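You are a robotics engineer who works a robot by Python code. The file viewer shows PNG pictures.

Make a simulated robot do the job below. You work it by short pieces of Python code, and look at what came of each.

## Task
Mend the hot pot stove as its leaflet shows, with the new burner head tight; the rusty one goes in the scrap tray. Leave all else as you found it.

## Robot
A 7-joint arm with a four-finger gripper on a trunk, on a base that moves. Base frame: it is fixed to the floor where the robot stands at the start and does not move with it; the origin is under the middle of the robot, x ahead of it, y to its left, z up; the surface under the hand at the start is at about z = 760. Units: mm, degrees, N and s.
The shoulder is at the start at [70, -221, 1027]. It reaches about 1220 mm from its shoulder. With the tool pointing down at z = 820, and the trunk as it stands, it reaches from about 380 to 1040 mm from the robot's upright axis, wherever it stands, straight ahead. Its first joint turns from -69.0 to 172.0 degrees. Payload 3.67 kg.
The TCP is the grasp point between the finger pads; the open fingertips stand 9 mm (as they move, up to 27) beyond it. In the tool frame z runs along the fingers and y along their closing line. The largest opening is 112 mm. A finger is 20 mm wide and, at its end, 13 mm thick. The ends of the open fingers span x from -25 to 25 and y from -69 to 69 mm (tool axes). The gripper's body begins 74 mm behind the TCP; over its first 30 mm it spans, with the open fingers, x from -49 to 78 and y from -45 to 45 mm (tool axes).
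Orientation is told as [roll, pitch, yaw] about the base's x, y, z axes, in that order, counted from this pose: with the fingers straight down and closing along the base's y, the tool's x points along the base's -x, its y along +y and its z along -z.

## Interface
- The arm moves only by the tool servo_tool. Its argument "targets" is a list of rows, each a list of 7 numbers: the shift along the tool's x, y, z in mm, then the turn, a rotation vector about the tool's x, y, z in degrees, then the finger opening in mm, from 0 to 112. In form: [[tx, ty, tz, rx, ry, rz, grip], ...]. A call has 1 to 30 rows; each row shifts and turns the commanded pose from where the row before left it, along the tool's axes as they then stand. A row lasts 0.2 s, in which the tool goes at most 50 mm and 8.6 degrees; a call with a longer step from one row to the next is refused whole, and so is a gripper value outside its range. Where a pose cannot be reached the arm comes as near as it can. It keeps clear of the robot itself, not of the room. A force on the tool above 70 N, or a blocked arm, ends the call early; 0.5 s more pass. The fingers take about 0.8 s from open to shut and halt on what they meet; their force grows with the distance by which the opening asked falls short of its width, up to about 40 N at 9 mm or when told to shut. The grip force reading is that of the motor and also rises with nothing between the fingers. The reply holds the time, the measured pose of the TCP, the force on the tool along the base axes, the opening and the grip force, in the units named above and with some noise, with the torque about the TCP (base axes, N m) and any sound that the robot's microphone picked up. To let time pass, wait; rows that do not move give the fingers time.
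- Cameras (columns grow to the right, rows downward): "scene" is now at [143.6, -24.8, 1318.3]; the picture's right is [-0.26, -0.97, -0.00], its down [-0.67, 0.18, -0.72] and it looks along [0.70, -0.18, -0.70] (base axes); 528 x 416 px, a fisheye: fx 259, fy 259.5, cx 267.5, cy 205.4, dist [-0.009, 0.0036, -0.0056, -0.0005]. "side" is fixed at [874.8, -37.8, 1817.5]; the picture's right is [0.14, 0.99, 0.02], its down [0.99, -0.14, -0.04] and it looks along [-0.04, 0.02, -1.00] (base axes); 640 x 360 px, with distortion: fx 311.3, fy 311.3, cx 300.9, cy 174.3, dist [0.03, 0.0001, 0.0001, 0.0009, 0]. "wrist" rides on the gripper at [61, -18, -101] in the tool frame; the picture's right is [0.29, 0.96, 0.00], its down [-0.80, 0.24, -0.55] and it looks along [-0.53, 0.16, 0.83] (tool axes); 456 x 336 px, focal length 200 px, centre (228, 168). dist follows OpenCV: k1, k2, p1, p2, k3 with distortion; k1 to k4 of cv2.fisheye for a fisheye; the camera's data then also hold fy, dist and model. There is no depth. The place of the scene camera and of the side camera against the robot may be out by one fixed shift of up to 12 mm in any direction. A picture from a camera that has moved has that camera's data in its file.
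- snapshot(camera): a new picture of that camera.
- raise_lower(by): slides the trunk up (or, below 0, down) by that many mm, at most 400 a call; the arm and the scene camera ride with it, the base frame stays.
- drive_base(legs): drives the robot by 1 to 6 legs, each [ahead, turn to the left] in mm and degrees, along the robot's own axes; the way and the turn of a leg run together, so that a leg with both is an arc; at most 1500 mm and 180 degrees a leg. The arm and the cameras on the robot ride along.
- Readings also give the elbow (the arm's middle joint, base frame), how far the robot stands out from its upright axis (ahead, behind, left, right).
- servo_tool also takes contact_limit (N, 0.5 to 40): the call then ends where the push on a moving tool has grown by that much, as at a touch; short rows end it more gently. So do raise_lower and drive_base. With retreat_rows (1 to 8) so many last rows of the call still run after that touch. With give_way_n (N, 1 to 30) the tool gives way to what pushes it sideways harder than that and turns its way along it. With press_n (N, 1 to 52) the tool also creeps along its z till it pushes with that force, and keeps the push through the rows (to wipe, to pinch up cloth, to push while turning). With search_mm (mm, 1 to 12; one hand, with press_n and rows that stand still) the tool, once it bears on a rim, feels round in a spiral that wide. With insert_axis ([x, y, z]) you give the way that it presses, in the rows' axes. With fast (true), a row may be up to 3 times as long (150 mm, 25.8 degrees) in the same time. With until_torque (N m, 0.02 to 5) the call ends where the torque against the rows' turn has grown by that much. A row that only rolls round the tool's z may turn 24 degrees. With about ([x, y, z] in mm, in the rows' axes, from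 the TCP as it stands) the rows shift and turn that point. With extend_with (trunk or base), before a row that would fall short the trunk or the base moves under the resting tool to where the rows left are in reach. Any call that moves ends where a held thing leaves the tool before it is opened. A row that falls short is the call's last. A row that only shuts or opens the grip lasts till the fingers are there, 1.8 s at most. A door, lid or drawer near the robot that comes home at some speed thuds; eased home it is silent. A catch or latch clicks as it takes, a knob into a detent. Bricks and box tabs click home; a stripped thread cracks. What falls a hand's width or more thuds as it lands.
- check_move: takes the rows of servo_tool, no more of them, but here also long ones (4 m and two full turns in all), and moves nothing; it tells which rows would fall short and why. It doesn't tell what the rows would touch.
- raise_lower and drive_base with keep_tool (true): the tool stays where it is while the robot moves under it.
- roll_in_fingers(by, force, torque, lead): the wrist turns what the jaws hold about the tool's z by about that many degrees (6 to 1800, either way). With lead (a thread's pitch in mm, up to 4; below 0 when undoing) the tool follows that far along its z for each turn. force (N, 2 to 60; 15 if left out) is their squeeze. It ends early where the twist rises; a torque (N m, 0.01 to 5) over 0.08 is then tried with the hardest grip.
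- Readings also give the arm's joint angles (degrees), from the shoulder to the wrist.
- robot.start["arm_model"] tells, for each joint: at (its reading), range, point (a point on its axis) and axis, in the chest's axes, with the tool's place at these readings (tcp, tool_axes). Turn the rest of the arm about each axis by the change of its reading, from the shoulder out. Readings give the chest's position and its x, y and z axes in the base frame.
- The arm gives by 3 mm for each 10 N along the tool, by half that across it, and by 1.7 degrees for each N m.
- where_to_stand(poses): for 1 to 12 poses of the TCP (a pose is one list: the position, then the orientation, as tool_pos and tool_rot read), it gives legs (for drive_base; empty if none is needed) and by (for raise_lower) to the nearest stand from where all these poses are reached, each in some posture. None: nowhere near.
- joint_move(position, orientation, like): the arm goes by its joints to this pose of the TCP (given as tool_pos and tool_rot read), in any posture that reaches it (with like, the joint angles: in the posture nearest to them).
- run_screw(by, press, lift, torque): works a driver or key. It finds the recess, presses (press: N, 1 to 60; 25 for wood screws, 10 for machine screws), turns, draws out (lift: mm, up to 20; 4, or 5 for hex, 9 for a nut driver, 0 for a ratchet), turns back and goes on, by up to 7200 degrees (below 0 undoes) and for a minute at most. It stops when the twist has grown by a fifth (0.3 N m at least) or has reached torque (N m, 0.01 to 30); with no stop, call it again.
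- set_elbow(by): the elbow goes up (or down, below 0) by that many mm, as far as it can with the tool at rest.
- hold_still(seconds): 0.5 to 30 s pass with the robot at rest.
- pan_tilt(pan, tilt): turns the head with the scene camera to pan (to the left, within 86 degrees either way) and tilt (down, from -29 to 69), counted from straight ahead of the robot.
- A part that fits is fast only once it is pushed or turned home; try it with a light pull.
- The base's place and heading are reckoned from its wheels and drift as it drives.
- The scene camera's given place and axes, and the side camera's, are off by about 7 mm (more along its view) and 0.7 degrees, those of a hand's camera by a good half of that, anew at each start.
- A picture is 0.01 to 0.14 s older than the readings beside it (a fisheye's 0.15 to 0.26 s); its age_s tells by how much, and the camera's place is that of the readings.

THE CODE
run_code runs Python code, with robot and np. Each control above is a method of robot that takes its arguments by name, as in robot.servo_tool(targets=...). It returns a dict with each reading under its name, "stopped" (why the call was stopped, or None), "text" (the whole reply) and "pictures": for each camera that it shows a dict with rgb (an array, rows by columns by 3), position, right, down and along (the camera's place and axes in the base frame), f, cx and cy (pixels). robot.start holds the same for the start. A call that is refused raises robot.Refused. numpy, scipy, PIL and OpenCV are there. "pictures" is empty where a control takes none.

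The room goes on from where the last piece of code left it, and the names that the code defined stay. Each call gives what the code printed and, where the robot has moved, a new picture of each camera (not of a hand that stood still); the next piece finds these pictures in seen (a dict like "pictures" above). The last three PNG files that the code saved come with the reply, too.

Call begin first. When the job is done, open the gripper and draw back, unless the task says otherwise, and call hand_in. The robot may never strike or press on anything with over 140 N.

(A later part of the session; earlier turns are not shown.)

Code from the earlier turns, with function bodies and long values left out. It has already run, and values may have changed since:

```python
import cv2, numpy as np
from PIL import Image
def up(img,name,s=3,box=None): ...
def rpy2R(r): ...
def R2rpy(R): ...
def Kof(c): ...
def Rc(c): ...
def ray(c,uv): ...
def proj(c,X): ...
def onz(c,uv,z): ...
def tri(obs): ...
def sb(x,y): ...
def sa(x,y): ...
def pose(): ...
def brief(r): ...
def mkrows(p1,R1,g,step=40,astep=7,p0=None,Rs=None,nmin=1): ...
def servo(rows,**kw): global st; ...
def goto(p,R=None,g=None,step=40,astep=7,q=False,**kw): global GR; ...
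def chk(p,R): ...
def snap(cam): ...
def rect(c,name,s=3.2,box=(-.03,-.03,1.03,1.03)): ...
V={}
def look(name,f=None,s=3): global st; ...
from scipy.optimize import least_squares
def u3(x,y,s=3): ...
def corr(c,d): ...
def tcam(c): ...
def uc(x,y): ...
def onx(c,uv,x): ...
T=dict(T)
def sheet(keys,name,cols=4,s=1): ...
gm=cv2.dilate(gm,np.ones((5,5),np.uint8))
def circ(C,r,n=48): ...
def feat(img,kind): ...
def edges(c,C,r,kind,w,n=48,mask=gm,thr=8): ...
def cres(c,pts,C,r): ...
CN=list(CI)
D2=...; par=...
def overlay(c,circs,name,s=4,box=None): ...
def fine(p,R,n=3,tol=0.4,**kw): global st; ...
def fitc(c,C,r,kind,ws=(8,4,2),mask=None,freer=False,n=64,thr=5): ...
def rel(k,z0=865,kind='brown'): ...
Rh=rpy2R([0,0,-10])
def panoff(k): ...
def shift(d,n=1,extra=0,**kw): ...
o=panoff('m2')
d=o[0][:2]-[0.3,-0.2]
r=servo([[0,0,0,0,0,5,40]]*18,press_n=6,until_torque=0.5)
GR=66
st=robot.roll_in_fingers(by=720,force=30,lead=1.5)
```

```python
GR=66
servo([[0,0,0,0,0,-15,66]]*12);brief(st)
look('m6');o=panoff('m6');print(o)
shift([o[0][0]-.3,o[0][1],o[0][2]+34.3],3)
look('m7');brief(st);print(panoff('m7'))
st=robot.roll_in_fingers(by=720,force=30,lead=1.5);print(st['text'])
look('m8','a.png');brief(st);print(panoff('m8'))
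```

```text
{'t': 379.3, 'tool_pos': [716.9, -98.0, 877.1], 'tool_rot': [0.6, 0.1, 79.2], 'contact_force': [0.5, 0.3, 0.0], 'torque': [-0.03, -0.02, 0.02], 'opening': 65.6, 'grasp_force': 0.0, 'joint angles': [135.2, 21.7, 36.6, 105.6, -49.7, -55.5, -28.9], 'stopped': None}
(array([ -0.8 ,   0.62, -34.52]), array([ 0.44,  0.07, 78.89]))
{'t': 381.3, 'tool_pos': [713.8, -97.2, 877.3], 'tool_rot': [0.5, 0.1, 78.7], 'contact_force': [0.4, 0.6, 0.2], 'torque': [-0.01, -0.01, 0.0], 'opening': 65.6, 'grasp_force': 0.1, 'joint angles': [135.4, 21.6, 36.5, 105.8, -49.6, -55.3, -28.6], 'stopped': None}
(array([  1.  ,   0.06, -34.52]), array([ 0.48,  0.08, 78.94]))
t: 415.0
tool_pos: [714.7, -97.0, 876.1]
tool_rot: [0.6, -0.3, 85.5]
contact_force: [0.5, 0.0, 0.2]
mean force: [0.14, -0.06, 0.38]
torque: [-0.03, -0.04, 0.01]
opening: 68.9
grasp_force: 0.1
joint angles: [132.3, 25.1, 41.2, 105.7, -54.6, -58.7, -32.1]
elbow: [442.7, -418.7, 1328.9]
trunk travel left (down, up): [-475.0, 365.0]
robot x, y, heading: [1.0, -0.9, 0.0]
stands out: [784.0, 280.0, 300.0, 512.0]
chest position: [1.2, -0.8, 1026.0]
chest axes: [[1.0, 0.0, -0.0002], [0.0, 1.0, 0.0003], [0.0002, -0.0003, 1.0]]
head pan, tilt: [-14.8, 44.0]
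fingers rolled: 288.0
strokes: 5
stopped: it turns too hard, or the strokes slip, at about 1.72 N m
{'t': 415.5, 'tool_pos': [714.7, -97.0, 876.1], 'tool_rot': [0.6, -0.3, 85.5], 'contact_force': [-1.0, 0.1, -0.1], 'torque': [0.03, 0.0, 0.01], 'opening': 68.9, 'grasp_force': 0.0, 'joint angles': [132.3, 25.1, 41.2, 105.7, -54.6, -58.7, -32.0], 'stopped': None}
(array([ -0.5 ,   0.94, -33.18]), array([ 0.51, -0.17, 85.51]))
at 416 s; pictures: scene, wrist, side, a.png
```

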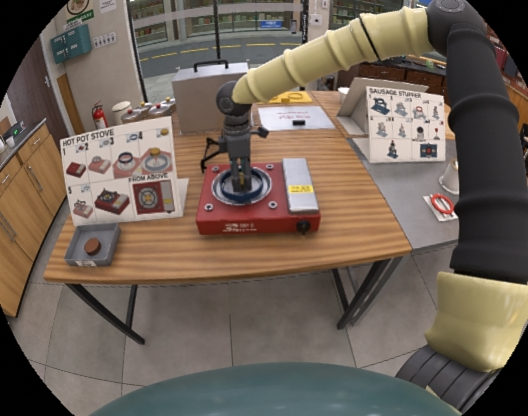

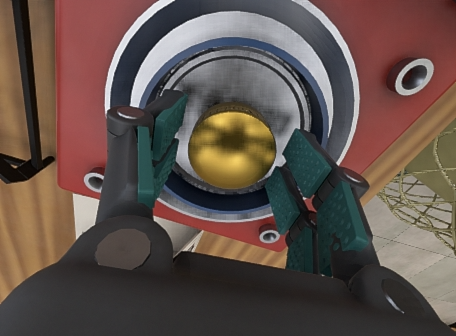

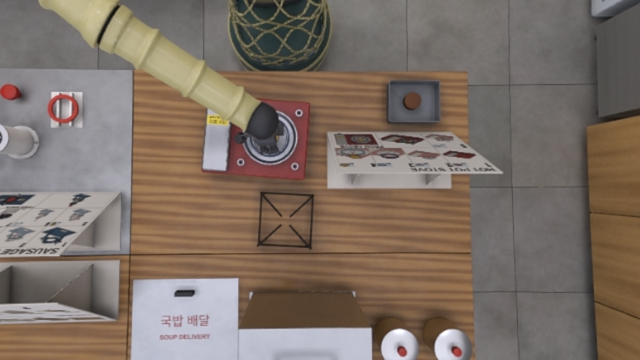

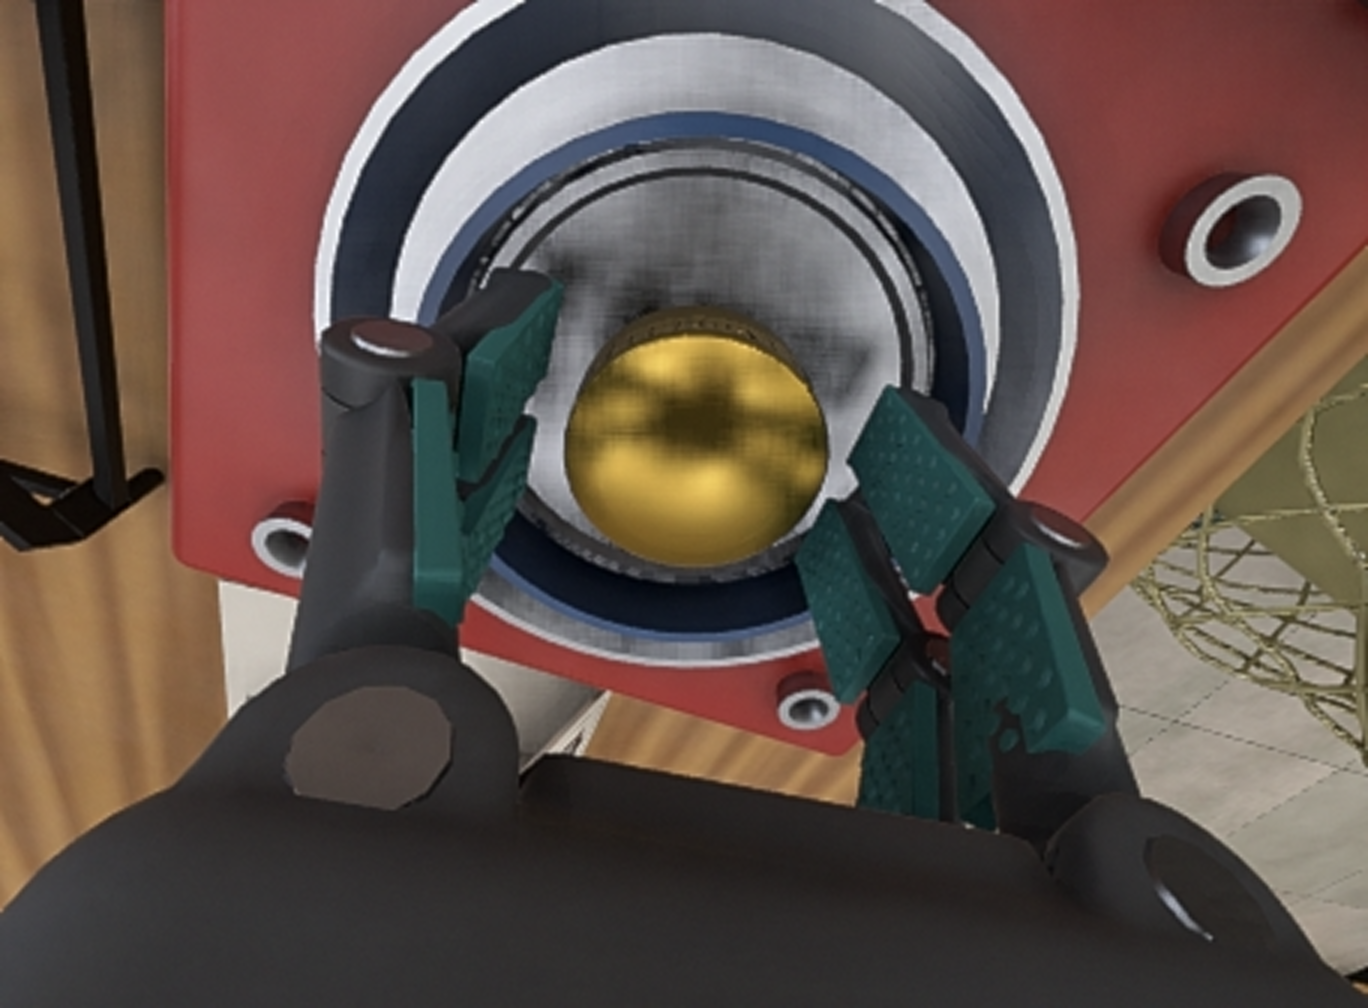

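```python
o=panoff('m8')
shift([o[0][0],o[0][1],-0.5],2)
servo([[0,0,0,0,0,0,58],[0,0,0,0,0,0,40],[0,0,0,0,0,0,40]]);GR=40
st=robot.hold_still(seconds=.5);brief(st)
r=servo([[0,0,0,0,0,0.4,40]]*10,until_torque=0.6);print(r['text'])
r=servo([[0,0,-0.5,0,0,0,40]]*6,contact_limit=5);brief(r)
servo([[0,0,0,0,0,0,66]]*2);GR=66
p,R=pose();goto([p[0],p[1],905],R,step=10,q=True)
goto([714.5,-96.5,905],Rh,q=True)
look('k1');o=panoff('k1');print(o,st['tool_pos']);HC=np.array(st['tool_pos'])[:2]+o[0][:2]
GR=0;servo([[0,0,0,0,0,0,0]]*2)
goto([*HC,902],Rh,q=True)
r=servo([[0,0,1,0,0,0,0]]*14,contact_limit=4);brief(r)
look('k2');brief(st);print('new',panoff('k2'),'old',panoff('o2'))
goto([*HC,930],Rh,q=True);GR=112
goto([680,-97,920],[0,-25,-10],q=True);look('k3')
Image.fromarray(np.hstack([cv2.resize(V[k]['rgb'][0:190,130:350],None,fx=4,fy=4,interpolation=cv2.INTER_CUBIC) for k in ['h13','k3']])).save('a.png')
```

```text
{'t': 417.8, 'tool_pos': [716.5, -97.1, 876.6], 'tool_rot': [0.7, -0.3, 85.4], 'contact_force': [-0.8, -3.6, -0.9], 'torque': [-0.05, -0.03, -0.04], 'opening': 54.9, 'grasp_force': 39.7, 'joint angles': [132.3, 24.9, 41.2, 105.7, -54.5, -58.7, -31.9], 'stopped': None}
t: 420.4
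tool_pos: [716.1, -95.6, 876.6]
tool_rot: [0.5, -0.3, 82.3]
contact_force: [6.6, -0.2, 1.2]
torque: [0.01, 0.04, 0.29]
opening: 54.5
grasp_force: 39.5
joint angles: [132.8, 24.5, 40.5, 105.8, -53.9, -58.1, -29.0]
elbow: [446.0, -414.7, 1333.4]
joints allow a turn about the tool's z of: [220.0, -150.0]
trunk travel left (down, up): [-475.0, 365.0]
robot x, y, heading: [1.0, -0.9, 0.0]
stands out: [783.0, 280.0, 300.0, 508.0]
chest position: [1.5, -0.8, 1026.0]
chest axes: [[1.0, 0.0, -0.0005], [0.0, 1.0, 0.0004], [0.0005, -0.0004, 1.0]]
head pan, tilt: [-14.8, 44.0]
{'t': 422.4, 'tool_pos': [716.2, -95.6, 876.6], 'tool_rot': [0.5, -0.4, 82.0], 'contact_force': [2.8, 1.1, -0.9], 'torque': [0.0, 0.01, 0.24], 'opening': 54.5, 'grasp_force': 39.6, 'joint angles': [132.9, 24.4, 40.4, 105.8, -53.7, -58.0, -28.9], 'stopped': "stopped in row 6: the force on the tool changed by as much as was asked; the commanded pose now lies on the row's line, as far along as the tool got"}
(array([  0.71,  -0.46, -60.87]), array([  0.01,   0.32, -10.21])) [716.2, -96.2, 904.5]
{'t': 432.0, 'tool_pos': [717.5, -97.3, 894.3], 'tool_rot': [0.0, -0.1, -9.6], 'contact_force': [0.1, 0.0, 0.7], 'torque': [-0.01, 0.02, 0.0], 'opening': 0.0, 'grasp_force': 32.9, 'joint angles': [143.5, 10.1, 23.5, 105.4, -30.2, -46.9, 45.4], 'stopped': "stopped in row 9: the force on the tool changed by as much as was asked; the commanded pose now lies on the row's line, as far along as the tool got"}
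{'t': 432.5, 'tool_pos': [717.4, -95.6, 894.4], 'tool_rot': [0.0, -0.1, -9.6], 'contact_force': [-0.1, -0.5, 1.6], 'torque': [-0.04, 0.02, 0.0], 'opening': 0.0, 'grasp_force': 33.1, 'joint angles': [143.5, 10.0, 23.5, 105.5, -30.2, -46.8, 45.4], 'stopped': None}
new (array([ -0.98,  -1.13, -50.2 ]), array([ 0.08, -0.12, -9.78])) old (array([ -0.74,  -0.02, -50.35]), array([ -0.34,   0.47, -10.05]))
at 435 s; pictures: scene, wrist, side, a.png
```

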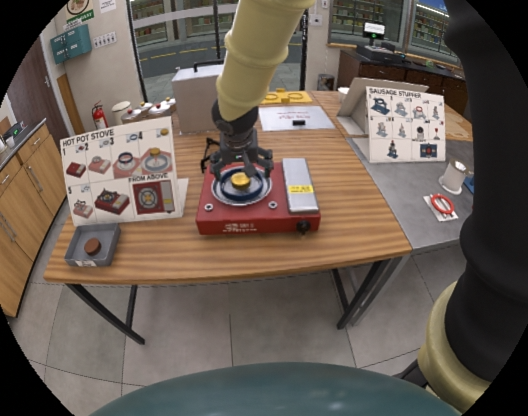

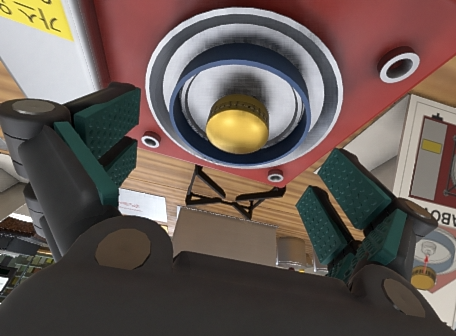

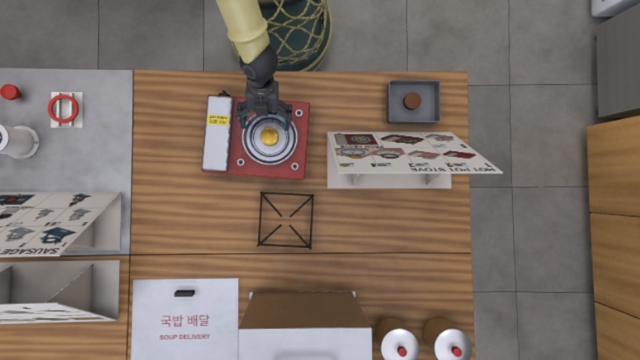

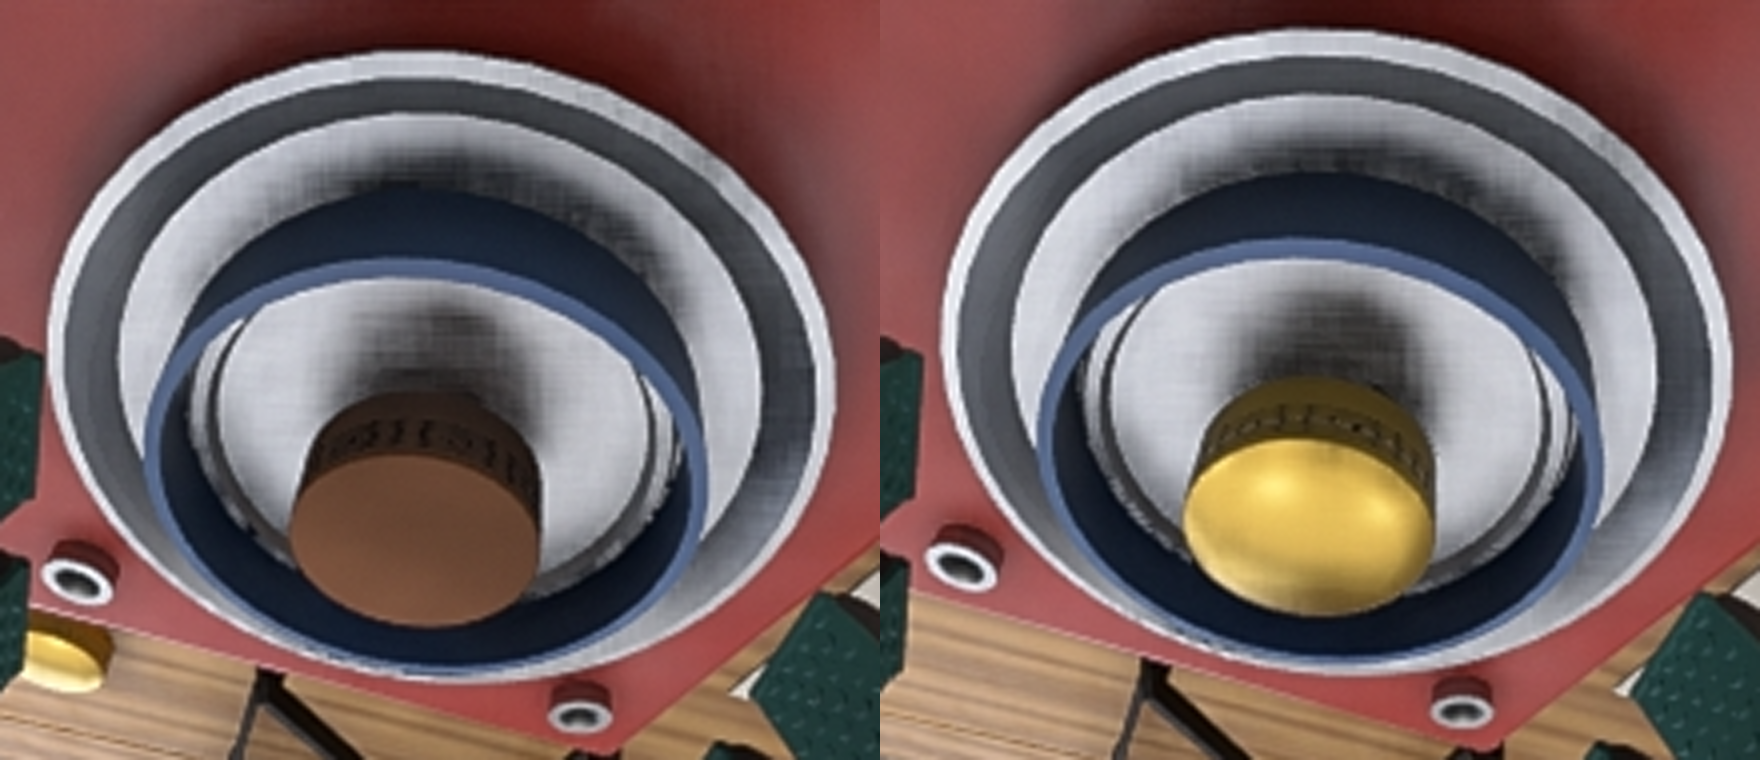

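```python
goto([716.5,-96.8,915],Rh,g=66,q=True)
goto([716.5,-96.8,875],Rh,step=3,contact_limit=6,q=True)
look('k4');o=panoff('k4');print(o)
shift([o[0][0]-.5,o[0][1],o[0][2]+31.5],2)
servo([[0,0,0,0,0,0,58],[0,0,0,0,0,0,40],[0,0,0,0,0,0,40]]);GR=40
look('k5');brief(st)
for i in range(12):
    r=servo([[0,0,0,0,0,0.5,40]]*2+[[0,0,0,0,0,0,40]],until_torque=0.6)
    print(i,r['tool_rot'],r['torque'],r['contact_force'],r['opening'],r['stopped'],[k for k in r if 'sound' in k or 'hear' in k])
    if r['torque'][2]>0.85 or r['stopped']: break
look('k6');brief(st)
Image.fromarray(np.hstack([cv2.resize(V[k]['rgb'],None,fx=2,fy=2,interpolation=cv2.INTER_CUBIC) for k in ['k5','k6']])).save('a.png')
```

```text
(array([ -0.36,   0.5 , -30.5 ]), array([ 0.14, -0.03, -9.83]))
{'t': 442.7, 'tool_pos': [715.8, -97.4, 875.7], 'tool_rot': [0.0, -0.1, -9.9], 'contact_force': [-0.5, 0.6, 0.7], 'torque': [0.02, 0.01, -0.01], 'opening': 54.4, 'grasp_force': 40.4, 'joint angles': [142.2, 10.1, 23.3, 106.0, -31.3, -45.2, 46.4], 'stopped': None}
0 [0.2, 0.0, -10.5] [0.01, -0.05, 0.28] [-1.7, 1.7, 0.6] 54.4 None []
1 [0.3, -0.1, -11.2] [0.01, -0.02, 0.25] [3.7, 0.0, 0.9] 54.4 None []
2 [0.2, -0.2, -12.0] [-0.02, -0.02, 0.47] [1.8, -2.7, 4.7] 53.9 None []
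3 [0.1, -0.2, -12.7] [-0.05, 0.0, 0.69] [3.1, -0.3, 0.6] 53.9 None []
4 [0.1, -0.2, -13.3] [-0.07, 0.04, 0.95] [0.1, 1.1, 0.2] 54.5 None []
{'t': 447.3, 'tool_pos': [715.3, -97.3, 875.7], 'tool_rot': [0.1, -0.2, -13.3], 'contact_force': [0.7, 0.5, -0.7], 'torque': [-0.03, 0.0, 0.95], 'opening': 54.5, 'grasp_force': 39.9, 'joint angles': [142.6, 9.3, 22.6, 106.1, -30.0, -44.6, 48.8], 'stopped': None}
at 447 s; pictures: scene, wrist, side, a.png
```

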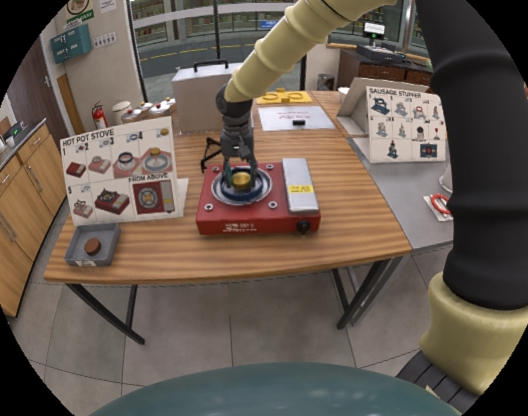

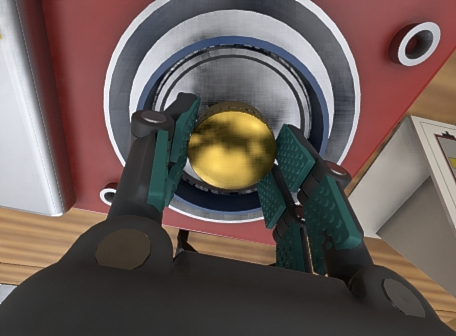

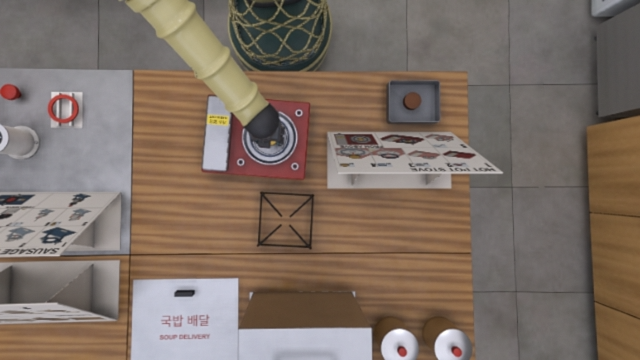

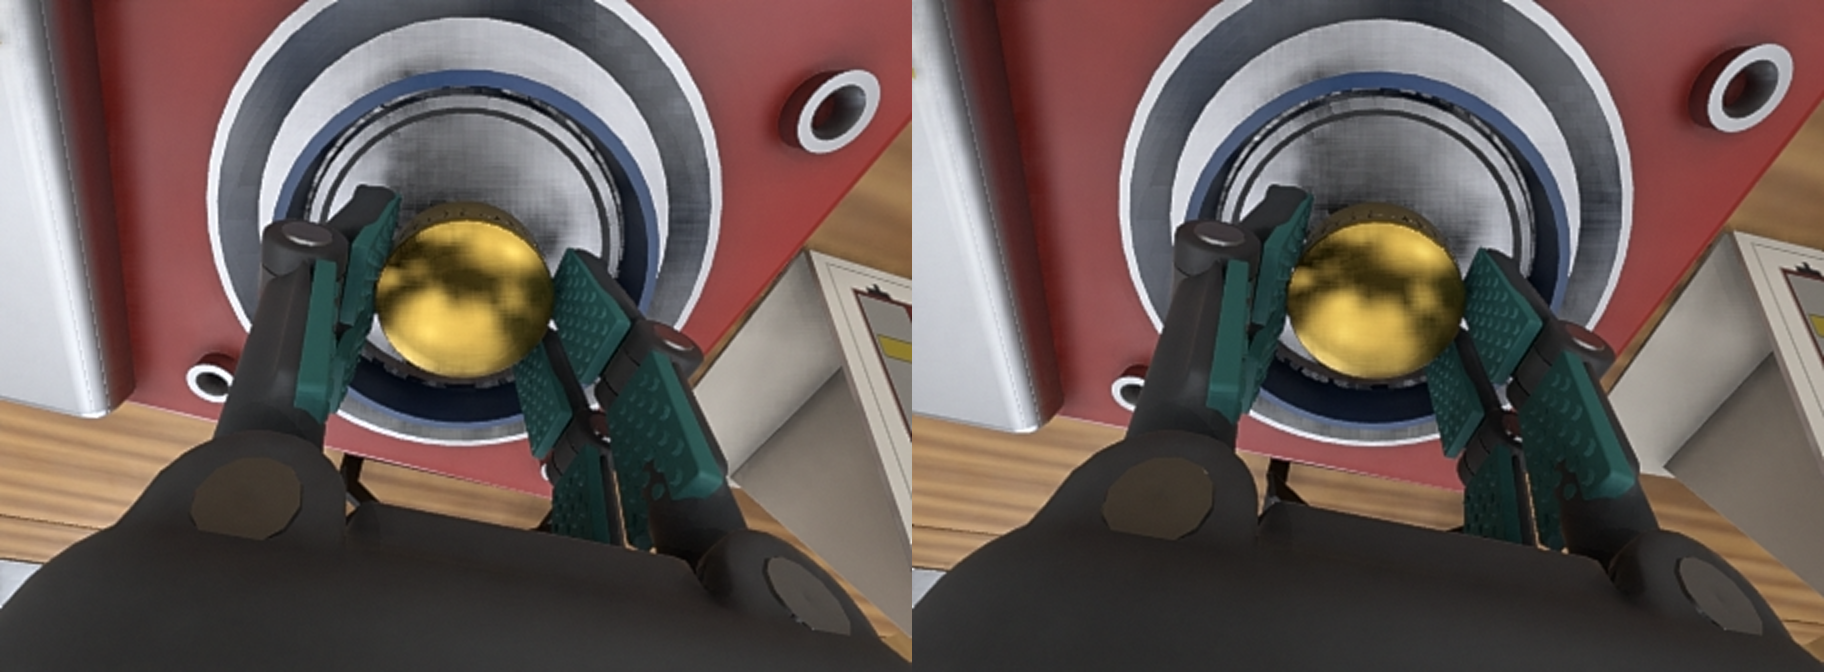

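```python
servo([[0,0,0,0,0,0,58],[0,0,0,0,0,0,66]]);GR=66
p,R=pose();goto([p[0],p[1],915],R,step=10,q=True)
GR=112
KK=[]
for j,(p,r) in enumerate([([700,-97,960],[0,15,-10]),([690,-115,960],[0,0,34]),([675,-128,975],[0,0,34]),([690,-115,1000],[0,0,34]),([717,-97,960],[0,0,80]),([717,-97,960],[0,0,34])]):
    goto(p,r,q=True);look('q%d'%j);KK.append('q%d'%j)
sheet(KK,'a.png',3)
SN=['sFR','sFL','sBR','sBL']
S0=np.array([par[CN.index(n),:3] for n in SN]);S0[:,2]=839.5
def sockfit(k,init,mask=gm):
    c=corr(V[k],D2);x=np.array(init,float)
    def model(x):
        a=np.radians(x[2]+np.array([180,90,270,0]));return np.c_[x[0]+118.8*np.cos(a),x[1]+118.8*np.sin(a),np.full(4,x[3])]
    for w in (5,4,2.5,2):
        M=model(x);Es=[edges(c,m,10.58,'white',w,24,mask) for m in M];Ep=edges(c,[x[0],x[1],x[3]+4.6],84.84,'white',w,60,mask)
        f=lambda x:np.concatenate([cres(c,e,m,10.58) for e,m in zip(Es,model(x))]+[cres(c,Ep,np.array([x[0],x[1],x[3]+4.6]),84.84)*.5])/.3
        s=least_squares(f,x,loss='cauchy');x=s.x
    return x,[len(e) for e in Es],round(float(np.median(abs(s.fun))*.3),2)
print(np.linalg.norm(S0[:,:2]-S0[:,:2].mean(0),axis=1))
for k in ['h0','h1','h11','h12','g3','g4','g5']: print(k,sockfit(k,[717.3,-98,34,839.5]))
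for k in KK: print(k,sockfit(k,[716,-97,32.5,839.5]))
```

```text
[118.45 118.98 118.76 118.6 ]
h0 (array([716.81, -98.36,  34.12, 840.64]), [0, 24, 22, 24], 0.09)
h1 (array([717.5 , -99.68,  33.91, 839.68]), [24, 24, 0, 15], 0.06)
h11 (array([716.33, -97.74,  33.89, 839.02]), [0, 24, 14, 24], 0.08)
h12 (array([717.59, -98.22,  33.89, 839.68]), [24, 24, 0, 12], 0.09)
g3 (array([717.79, -99.21,  33.9 , 838.14]), [12, 0, 0, 4], 0.12)
g4 (array([717.73, -98.55,  33.68, 838.9 ]), [12, 0, 0, 2], 0.12)
g5 (array([716.34, -98.55,  33.9 , 839.46]), [13, 0, 0, 5], 0.1)
q0 (array([714.4 , -95.99,  32.67, 838.86]), [24, 24, 14, 24], 0.1)
q1 (array([715.68, -98.15,  32.52, 838.72]), [12, 17, 0, 24], 0.07)
q2 (array([714.02, -98.27,  32.5 , 838.78]), [24, 24, 0, 24], 0.1)
q3 (array([715.32, -96.87,  32.56, 840.57]), [15, 24, 1, 24], 0.08)
q4 (array([715.77, -97.14,  32.54, 838.56]), [24, 24, 0, 9], 0.08)
q5 (array([715.82, -97.38,  32.65, 840.95]), [0, 21, 20, 24], 0.11)
at 462 s; pictures: scene, wrist, side, a.png
```

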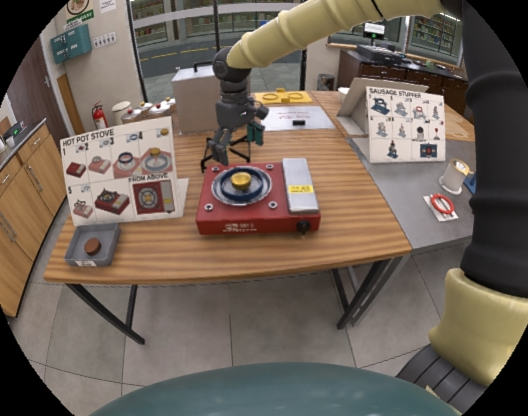

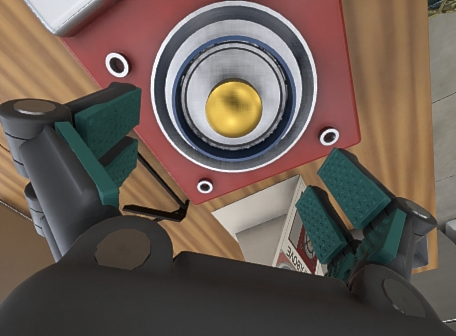

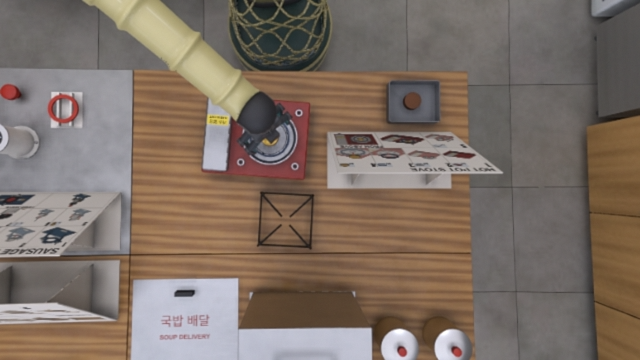

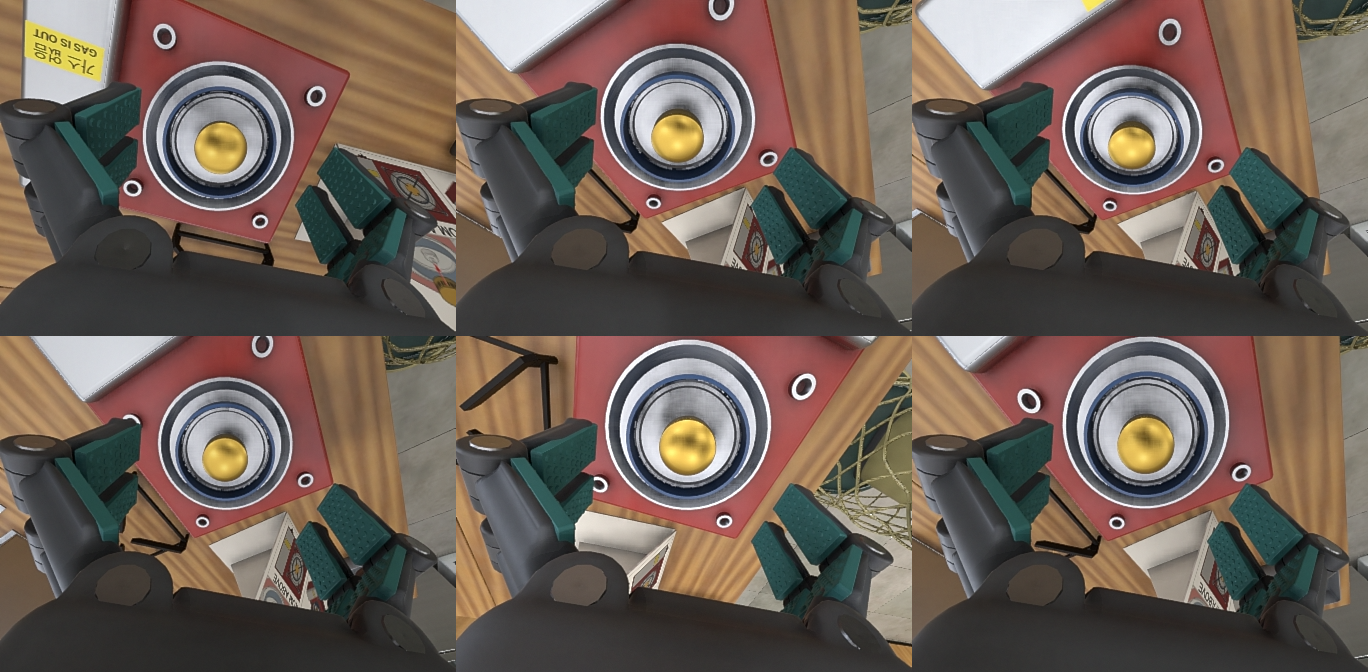

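```python
Rp=rpy2R([0,0,33.9])
goto([940.6,-115.3,960],Rp,g=22,step=30,q=True)
goto([940.6,-115.3,860],Rp,step=20,q=True)
fine([940.6,-115.3,858],Rp,tol=.8)
goto([940.6,-115.3,824.6],Rp,step=4,contact_limit=5)
look('r1');brief(st)
def blend(k1,k2,name,s=3):
    a=cv2.resize(V[k1]['rgb'],None,fx=s,fy=s,interpolation=cv2.INTER_CUBIC);b=cv2.resize(V[k2]['rgb'],None,fx=s,fy=s,interpolation=cv2.INTER_CUBIC)
    Image.fromarray(np.clip(np.dstack([a[...,0],b[...,0],b[...,0]])*1.5,0,255).astype(np.uint8)).save(name)
blend('p4','r1','a.png')
```

```text
{'t': 469.8, 'tool_pos': [940.4, -114.2, 857.0], 'tool_rot': [-0.1, -0.1, 33.9], 'contact_force': [-0.7, 0.9, 0.2], 'torque': [0.0, 0.02, -0.06], 'opening': 21.6, 'grasp_force': 0.1, 'joint angles': [118.8, 12.1, 35.7, 66.0, -40.5, -66.0, -5.4], 'stopped': None}
{'t': 472.0, 'tool_pos': [941.6, -114.4, 824.4], 'tool_rot': [0.5, 0.4, 33.9], 'contact_force': [-0.1, 0.1, -0.1], 'torque': [-0.03, -0.01, 0.01], 'opening': 21.6, 'grasp_force': 0.0, 'joint angles': [116.6, 12.1, 35.7, 66.0, -41.2, -64.6, -5.2], 'stopped': None}
{'t': 472.5, 'tool_pos': [941.5, -114.4, 824.9], 'tool_rot': [0.5, 0.4, 33.9], 'contact_force': [0.3, -0.6, 1.5], 'torque': [0.02, 0.0, 0.03], 'opening': 21.6, 'grasp_force': 0.0, 'joint angles': [116.6, 12.1, 35.7, 66.0, -41.2, -64.6, -5.2], 'stopped': None}
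at 473 s; pictures: scene, wrist, side, a.png
```

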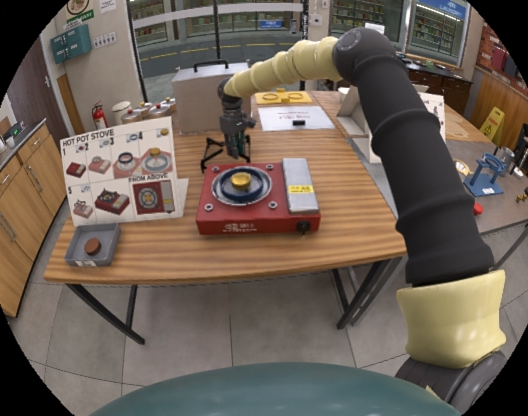

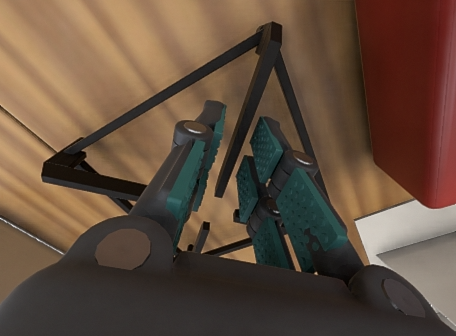

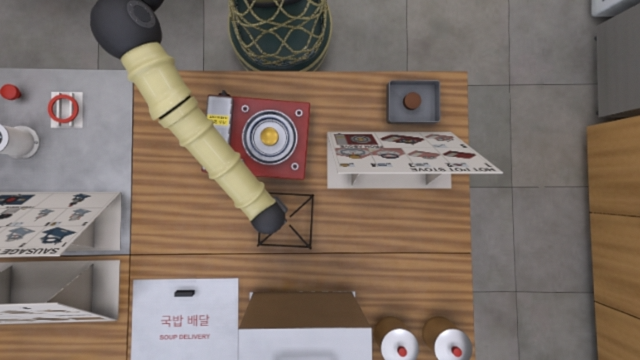

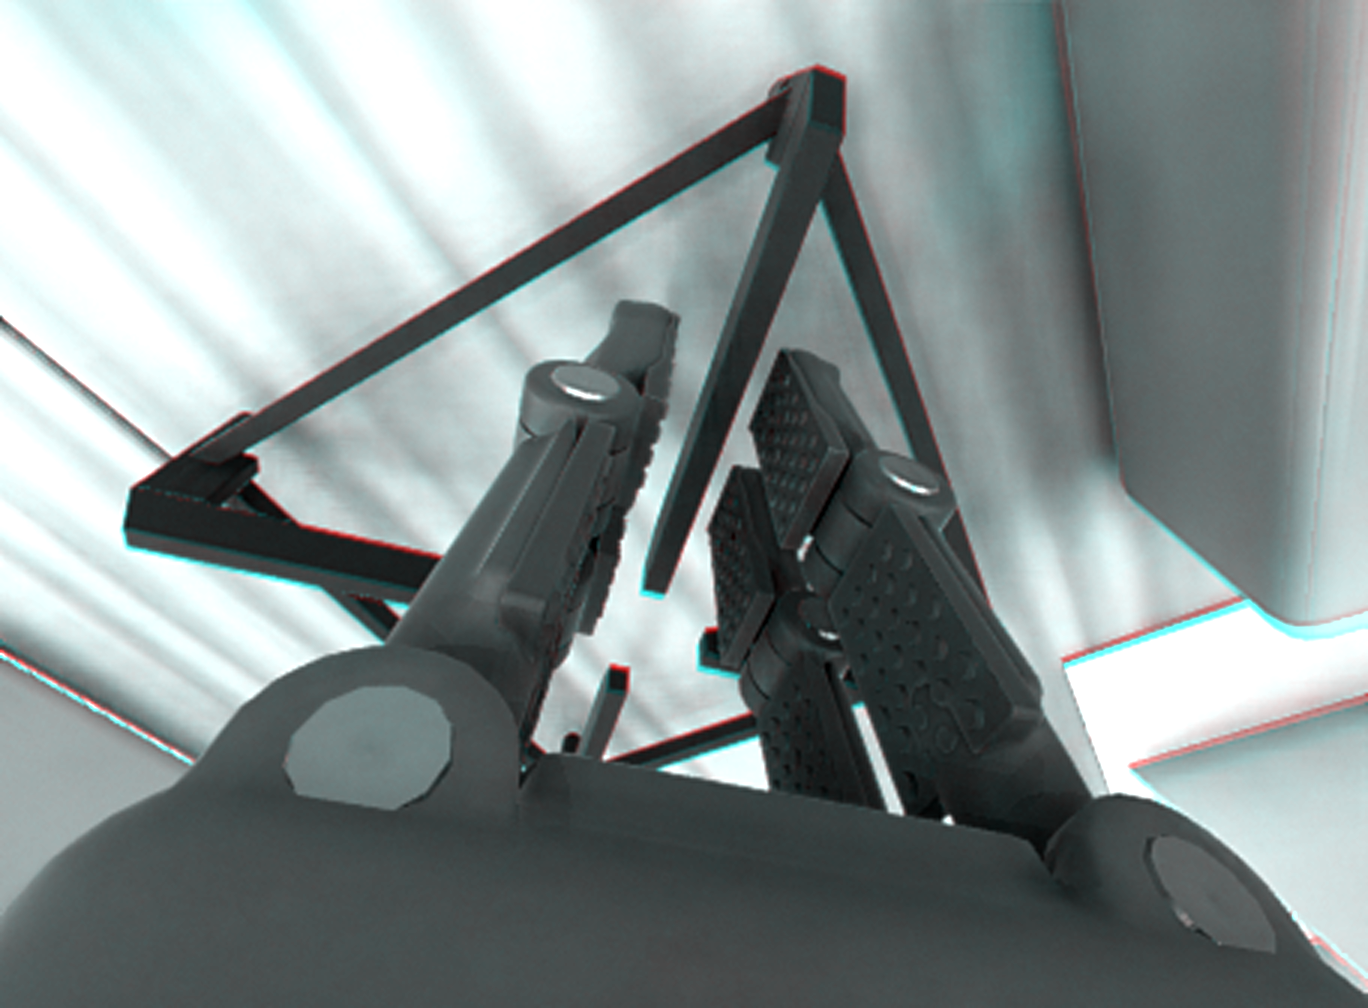

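```python
goto([940.8,-115.0,824.8],Rp,step=2)
servo([[0,0,0,0,0,0,12]]);servo([[0,0,0,0,0,0,0]]*2);GR=0
st=robot.hold_still(seconds=.5);brief(st)
servo([[0,0,-3,0,0,0,0]]*8)
look('r2');brief(st)
blend('p1','r2','a.png')
goto([940,-115,975],Rp,step=15)
```

```text
{'t': 473.2, 'tool_pos': [940.2, -115.0, 823.7], 'tool_rot': [0.1, -0.1, 33.8], 'contact_force': [0.1, 0.4, 0.8], 'torque': [0.01, 0.0, 0.0], 'opening': 21.6, 'grasp_force': 0.1, 'joint angles': [116.9, 12.2, 35.5, 66.6, -41.5, -63.8, -4.8], 'stopped': None}
{'t': 475.1, 'tool_pos': [939.4, -115.6, 824.8], 'tool_rot': [-0.2, -0.3, 33.9], 'contact_force': [-2.3, 1.1, 0.5], 'torque': [0.1, -0.18, 0.03], 'opening': 6.2, 'grasp_force': 39.4, 'joint angles': [117.1, 12.2, 35.3, 67.1, -41.7, -63.3, -4.5], 'stopped': None}
{'t': 477.7, 'tool_pos': [940.8, -116.5, 846.9], 'tool_rot': [-0.2, 0.0, 33.9], 'contact_force': [0.9, 0.2, -5.9], 'torque': [-0.17, 0.26, 0.01], 'opening': 6.2, 'grasp_force': 39.2, 'joint angles': [118.5, 12.0, 35.4, 66.5, -40.8, -65.2, -5.1], 'stopped': None}
{'t': 479.9, 'tool_pos': [937.4, -114.6, 974.4], 'tool_rot': [-0.2, 0.0, 33.9], 'contact_force': [-0.3, 0.1, -4.9], 'torque': [-0.19, 0.27, -0.01], 'opening': 6.2, 'grasp_force': 39.7, 'joint angles': [124.8, 12.3, 38.2, 63.3, -38.9, -74.9, -6.5], 'stopped': None}
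at 480 s; pictures: scene, wrist, side, a.png
```

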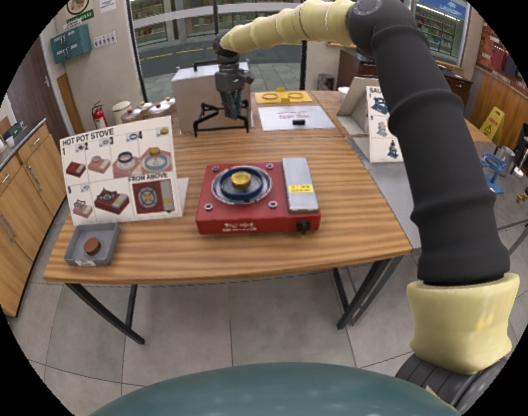

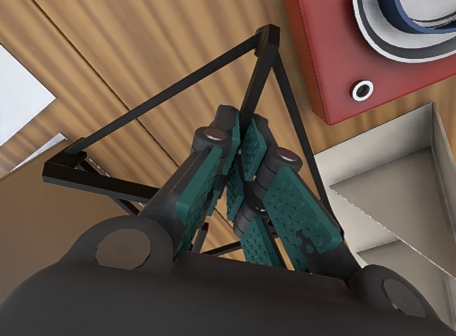

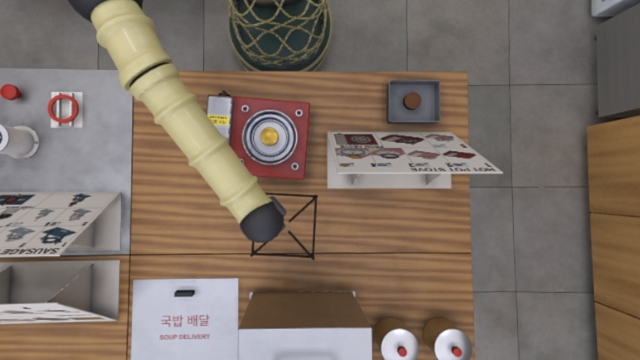

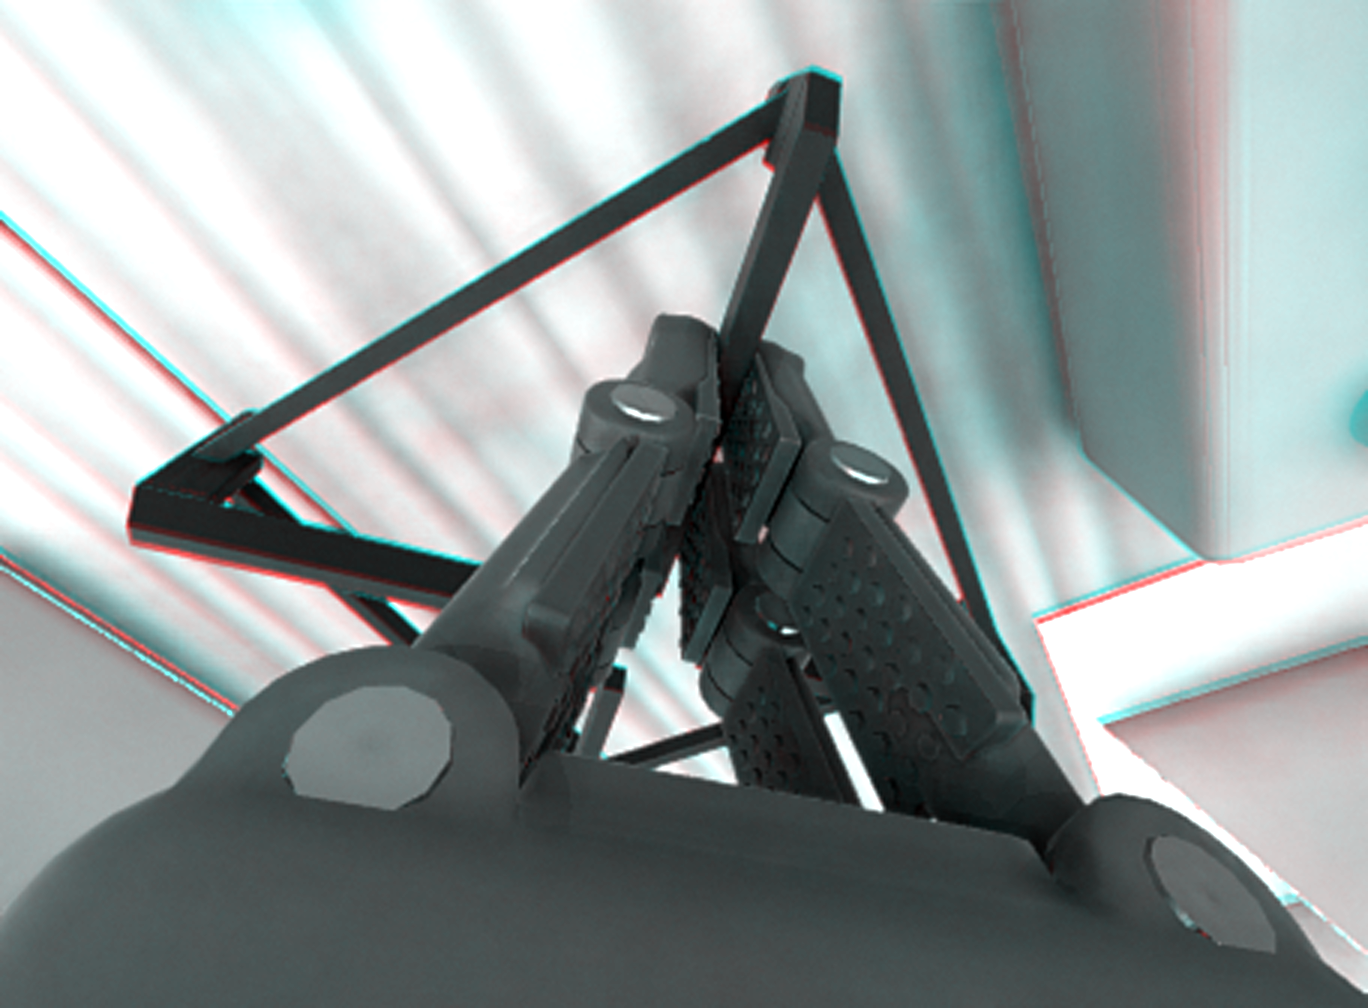

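```python
Rs_=rpy2R([0,0,32.7])
goto([670.4,-126,975],Rs_,step=20,q=True)
goto([670.4,-126,925],Rs_,step=8,q=True)
goto([670.4,-126,911],Rs_,step=3,contact_limit=4)
look('r3','a.png');brief(st)
gm2=np.zeros((336,456),np.uint8)
cv2.fillPoly(gm2,[(np.array([(650,305),(720,310),(810,355),(920,470),(1040,700),(1368,980),(1368,1008),(0,1008),(0,900),(400,640),(570,440)])/3).astype(np.int32)],1)
def supmask(k):
    im=V[k]['rgb'].astype(int);m=((im.max(2)<62)&(im.max(2)-im.min(2)<22)).astype(np.uint8)
    m=cv2.morphologyEx(m,cv2.MORPH_OPEN,np.ones((3,3),np.uint8));return m|gm2
def relsock(k,init):
    x,n,e=sockfit(k,init,gm2)
    Rt_=Rc(V[k])@Rc(T).T;tp=V[k]['position']-Rt_@T['position'];rp=R2rpy(Rt_)
    v=Rt_.T@(np.array([x[0],x[1],x[3]])-tp)
    return v,round(x[2]-rp[2],2),rp,n,e
for k in ['g4','g5']: print(k,relsock(k,[717.3,-98,34,839.5]))
print(relsock('r3',[715.3,-97.3,32.5,839.5]))
```

```text
{'t': 486.2, 'tool_pos': [671.1, -127.6, 912.2], 'tool_rot': [0.0, -0.1, 32.8], 'contact_force': [0.4, -0.3, -6.3], 'torque': [-0.2, 0.26, 0.02], 'opening': 6.2, 'grasp_force': 39.2, 'joint angles': [144.0, 22.5, 31.2, 112.6, -45.6, -52.8, 14.7], 'stopped': None}
{'t': 486.7, 'tool_pos': [671.2, -127.5, 912.4], 'tool_rot': [0.0, -0.1, 32.8], 'contact_force': [-0.3, -0.2, -5.9], 'torque': [-0.18, 0.23, 0.03], 'opening': 6.2, 'grasp_force': 39.9, 'joint angles': [144.0, 22.5, 31.2, 112.6, -45.6, -52.8, 14.7], 'stopped': None}
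g4 (array([-53.21,   0.3 ,  57.06]), np.float64(-0.22), array([-0.03, -0.13, 34.01]), [12, 6, 17, 0], 0.12)
g5 (array([-52.63,   1.55,  75.59]), np.float64(-0.36), array([ 0.01,  0.06, 34.32]), [13, 5, 20, 0], 0.16)
(array([-53.93,   1.11,  73.06]), np.float64(-0.31), array([ 0.12, -0.02, 32.91]), [11, 3, 19, 0], 0.14)
at 487 s; pictures: scene, wrist, side, a.png
```

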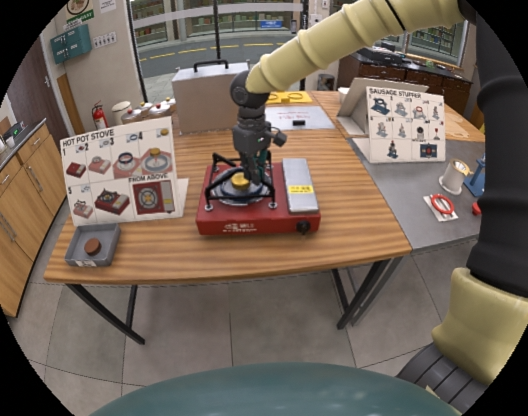

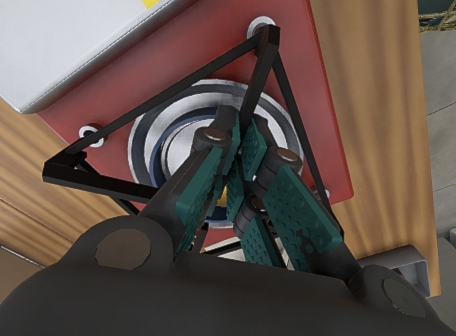

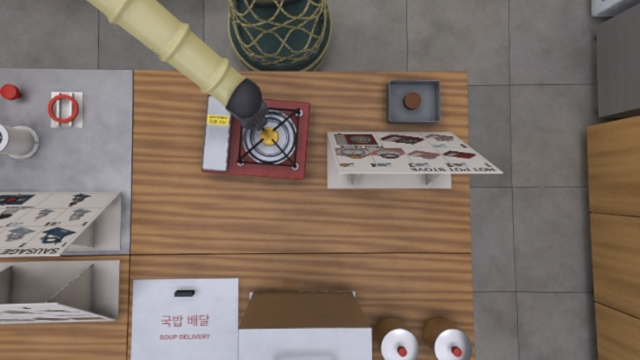

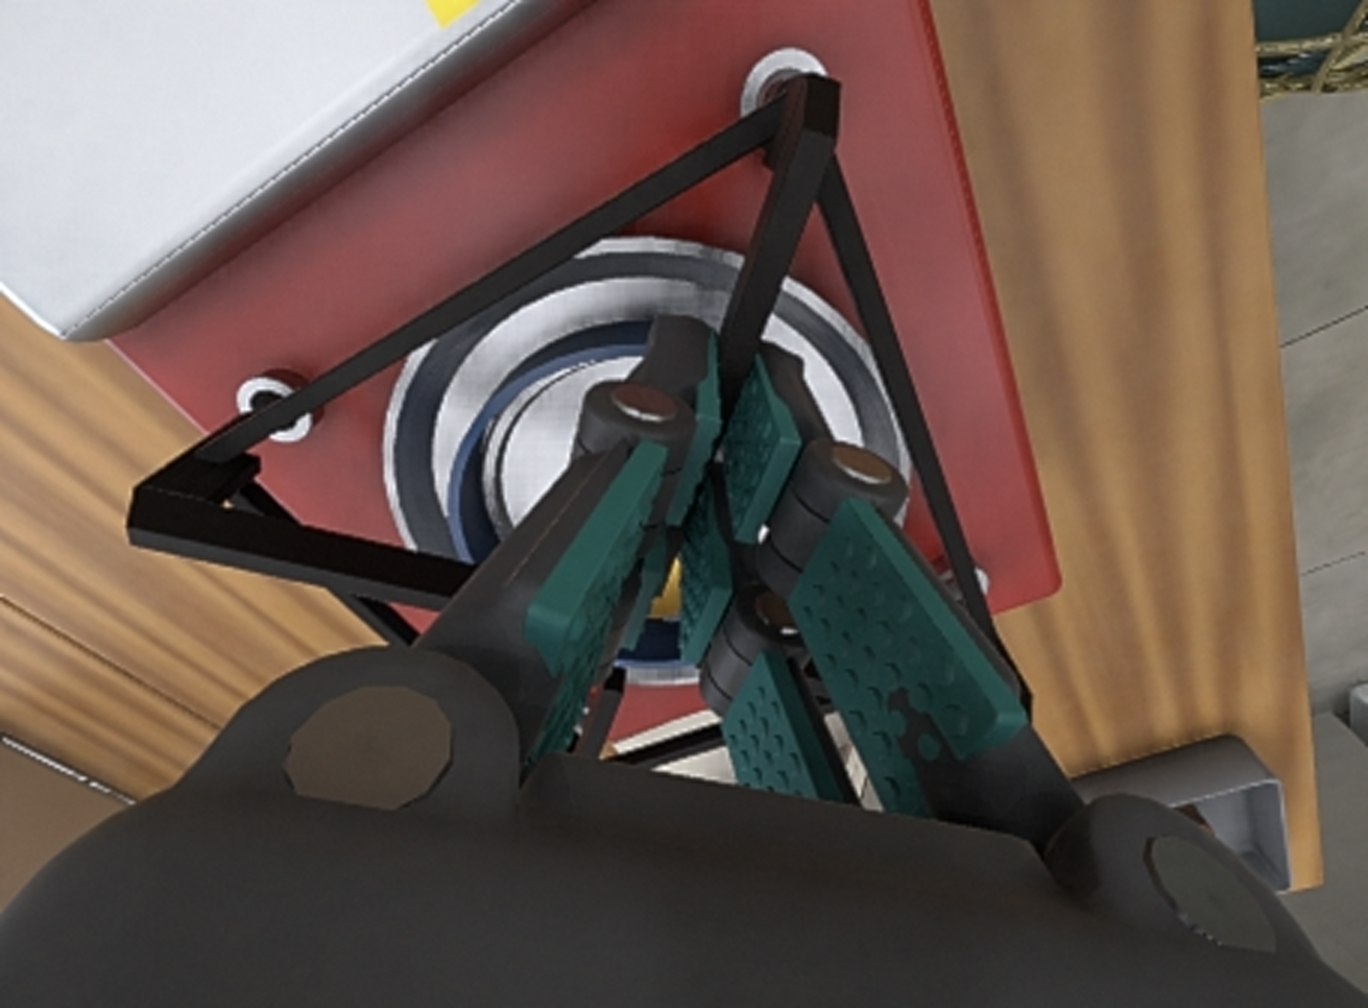

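```python
servo([[0,0.4,1,0,0,0,0]]*2)
r=servo([[0,0,1,0,0,0,0]]*18,contact_limit=4);brief(r)
look('r4','a.png');brief(st);print(relsock('r4',[715.3,-97.3,32.5,839.5]))
```

```text
{'t': 490.9, 'tool_pos': [668.8, -126.5, 896.0], 'tool_rot': [0.3, -0.3, 32.8], 'contact_force': [-0.8, 2.1, -6.5], 'torque': [-0.07, 0.23, -0.13], 'opening': 6.2, 'grasp_force': 39.8, 'joint angles': [143.1, 22.1, 30.5, 113.0, -46.2, -50.9, 15.2], 'stopped': "stopped in row 15: the force on the tool changed by as much as was asked; the commanded pose now lies on the row's line, as far along as the tool got"}
{'t': 491.4, 'tool_pos': [668.8, -126.5, 896.1], 'tool_rot': [0.3, -0.3, 32.8], 'contact_force': [-1.4, 0.5, -5.2], 'torque': [-0.01, 0.23, -0.1], 'opening': 6.2, 'grasp_force': 39.4, 'joint angles': [143.1, 22.1, 30.5, 113.0, -46.2, -50.9, 15.2], 'stopped': None}
(array([-53.98,   0.27,  57.61]), np.float64(-0.18), array([ 0.17, -0.29, 32.7 ]), [12, 5, 17, 0], 0.19)
at 491 s; pictures: scene, wrist, side, a.png
```

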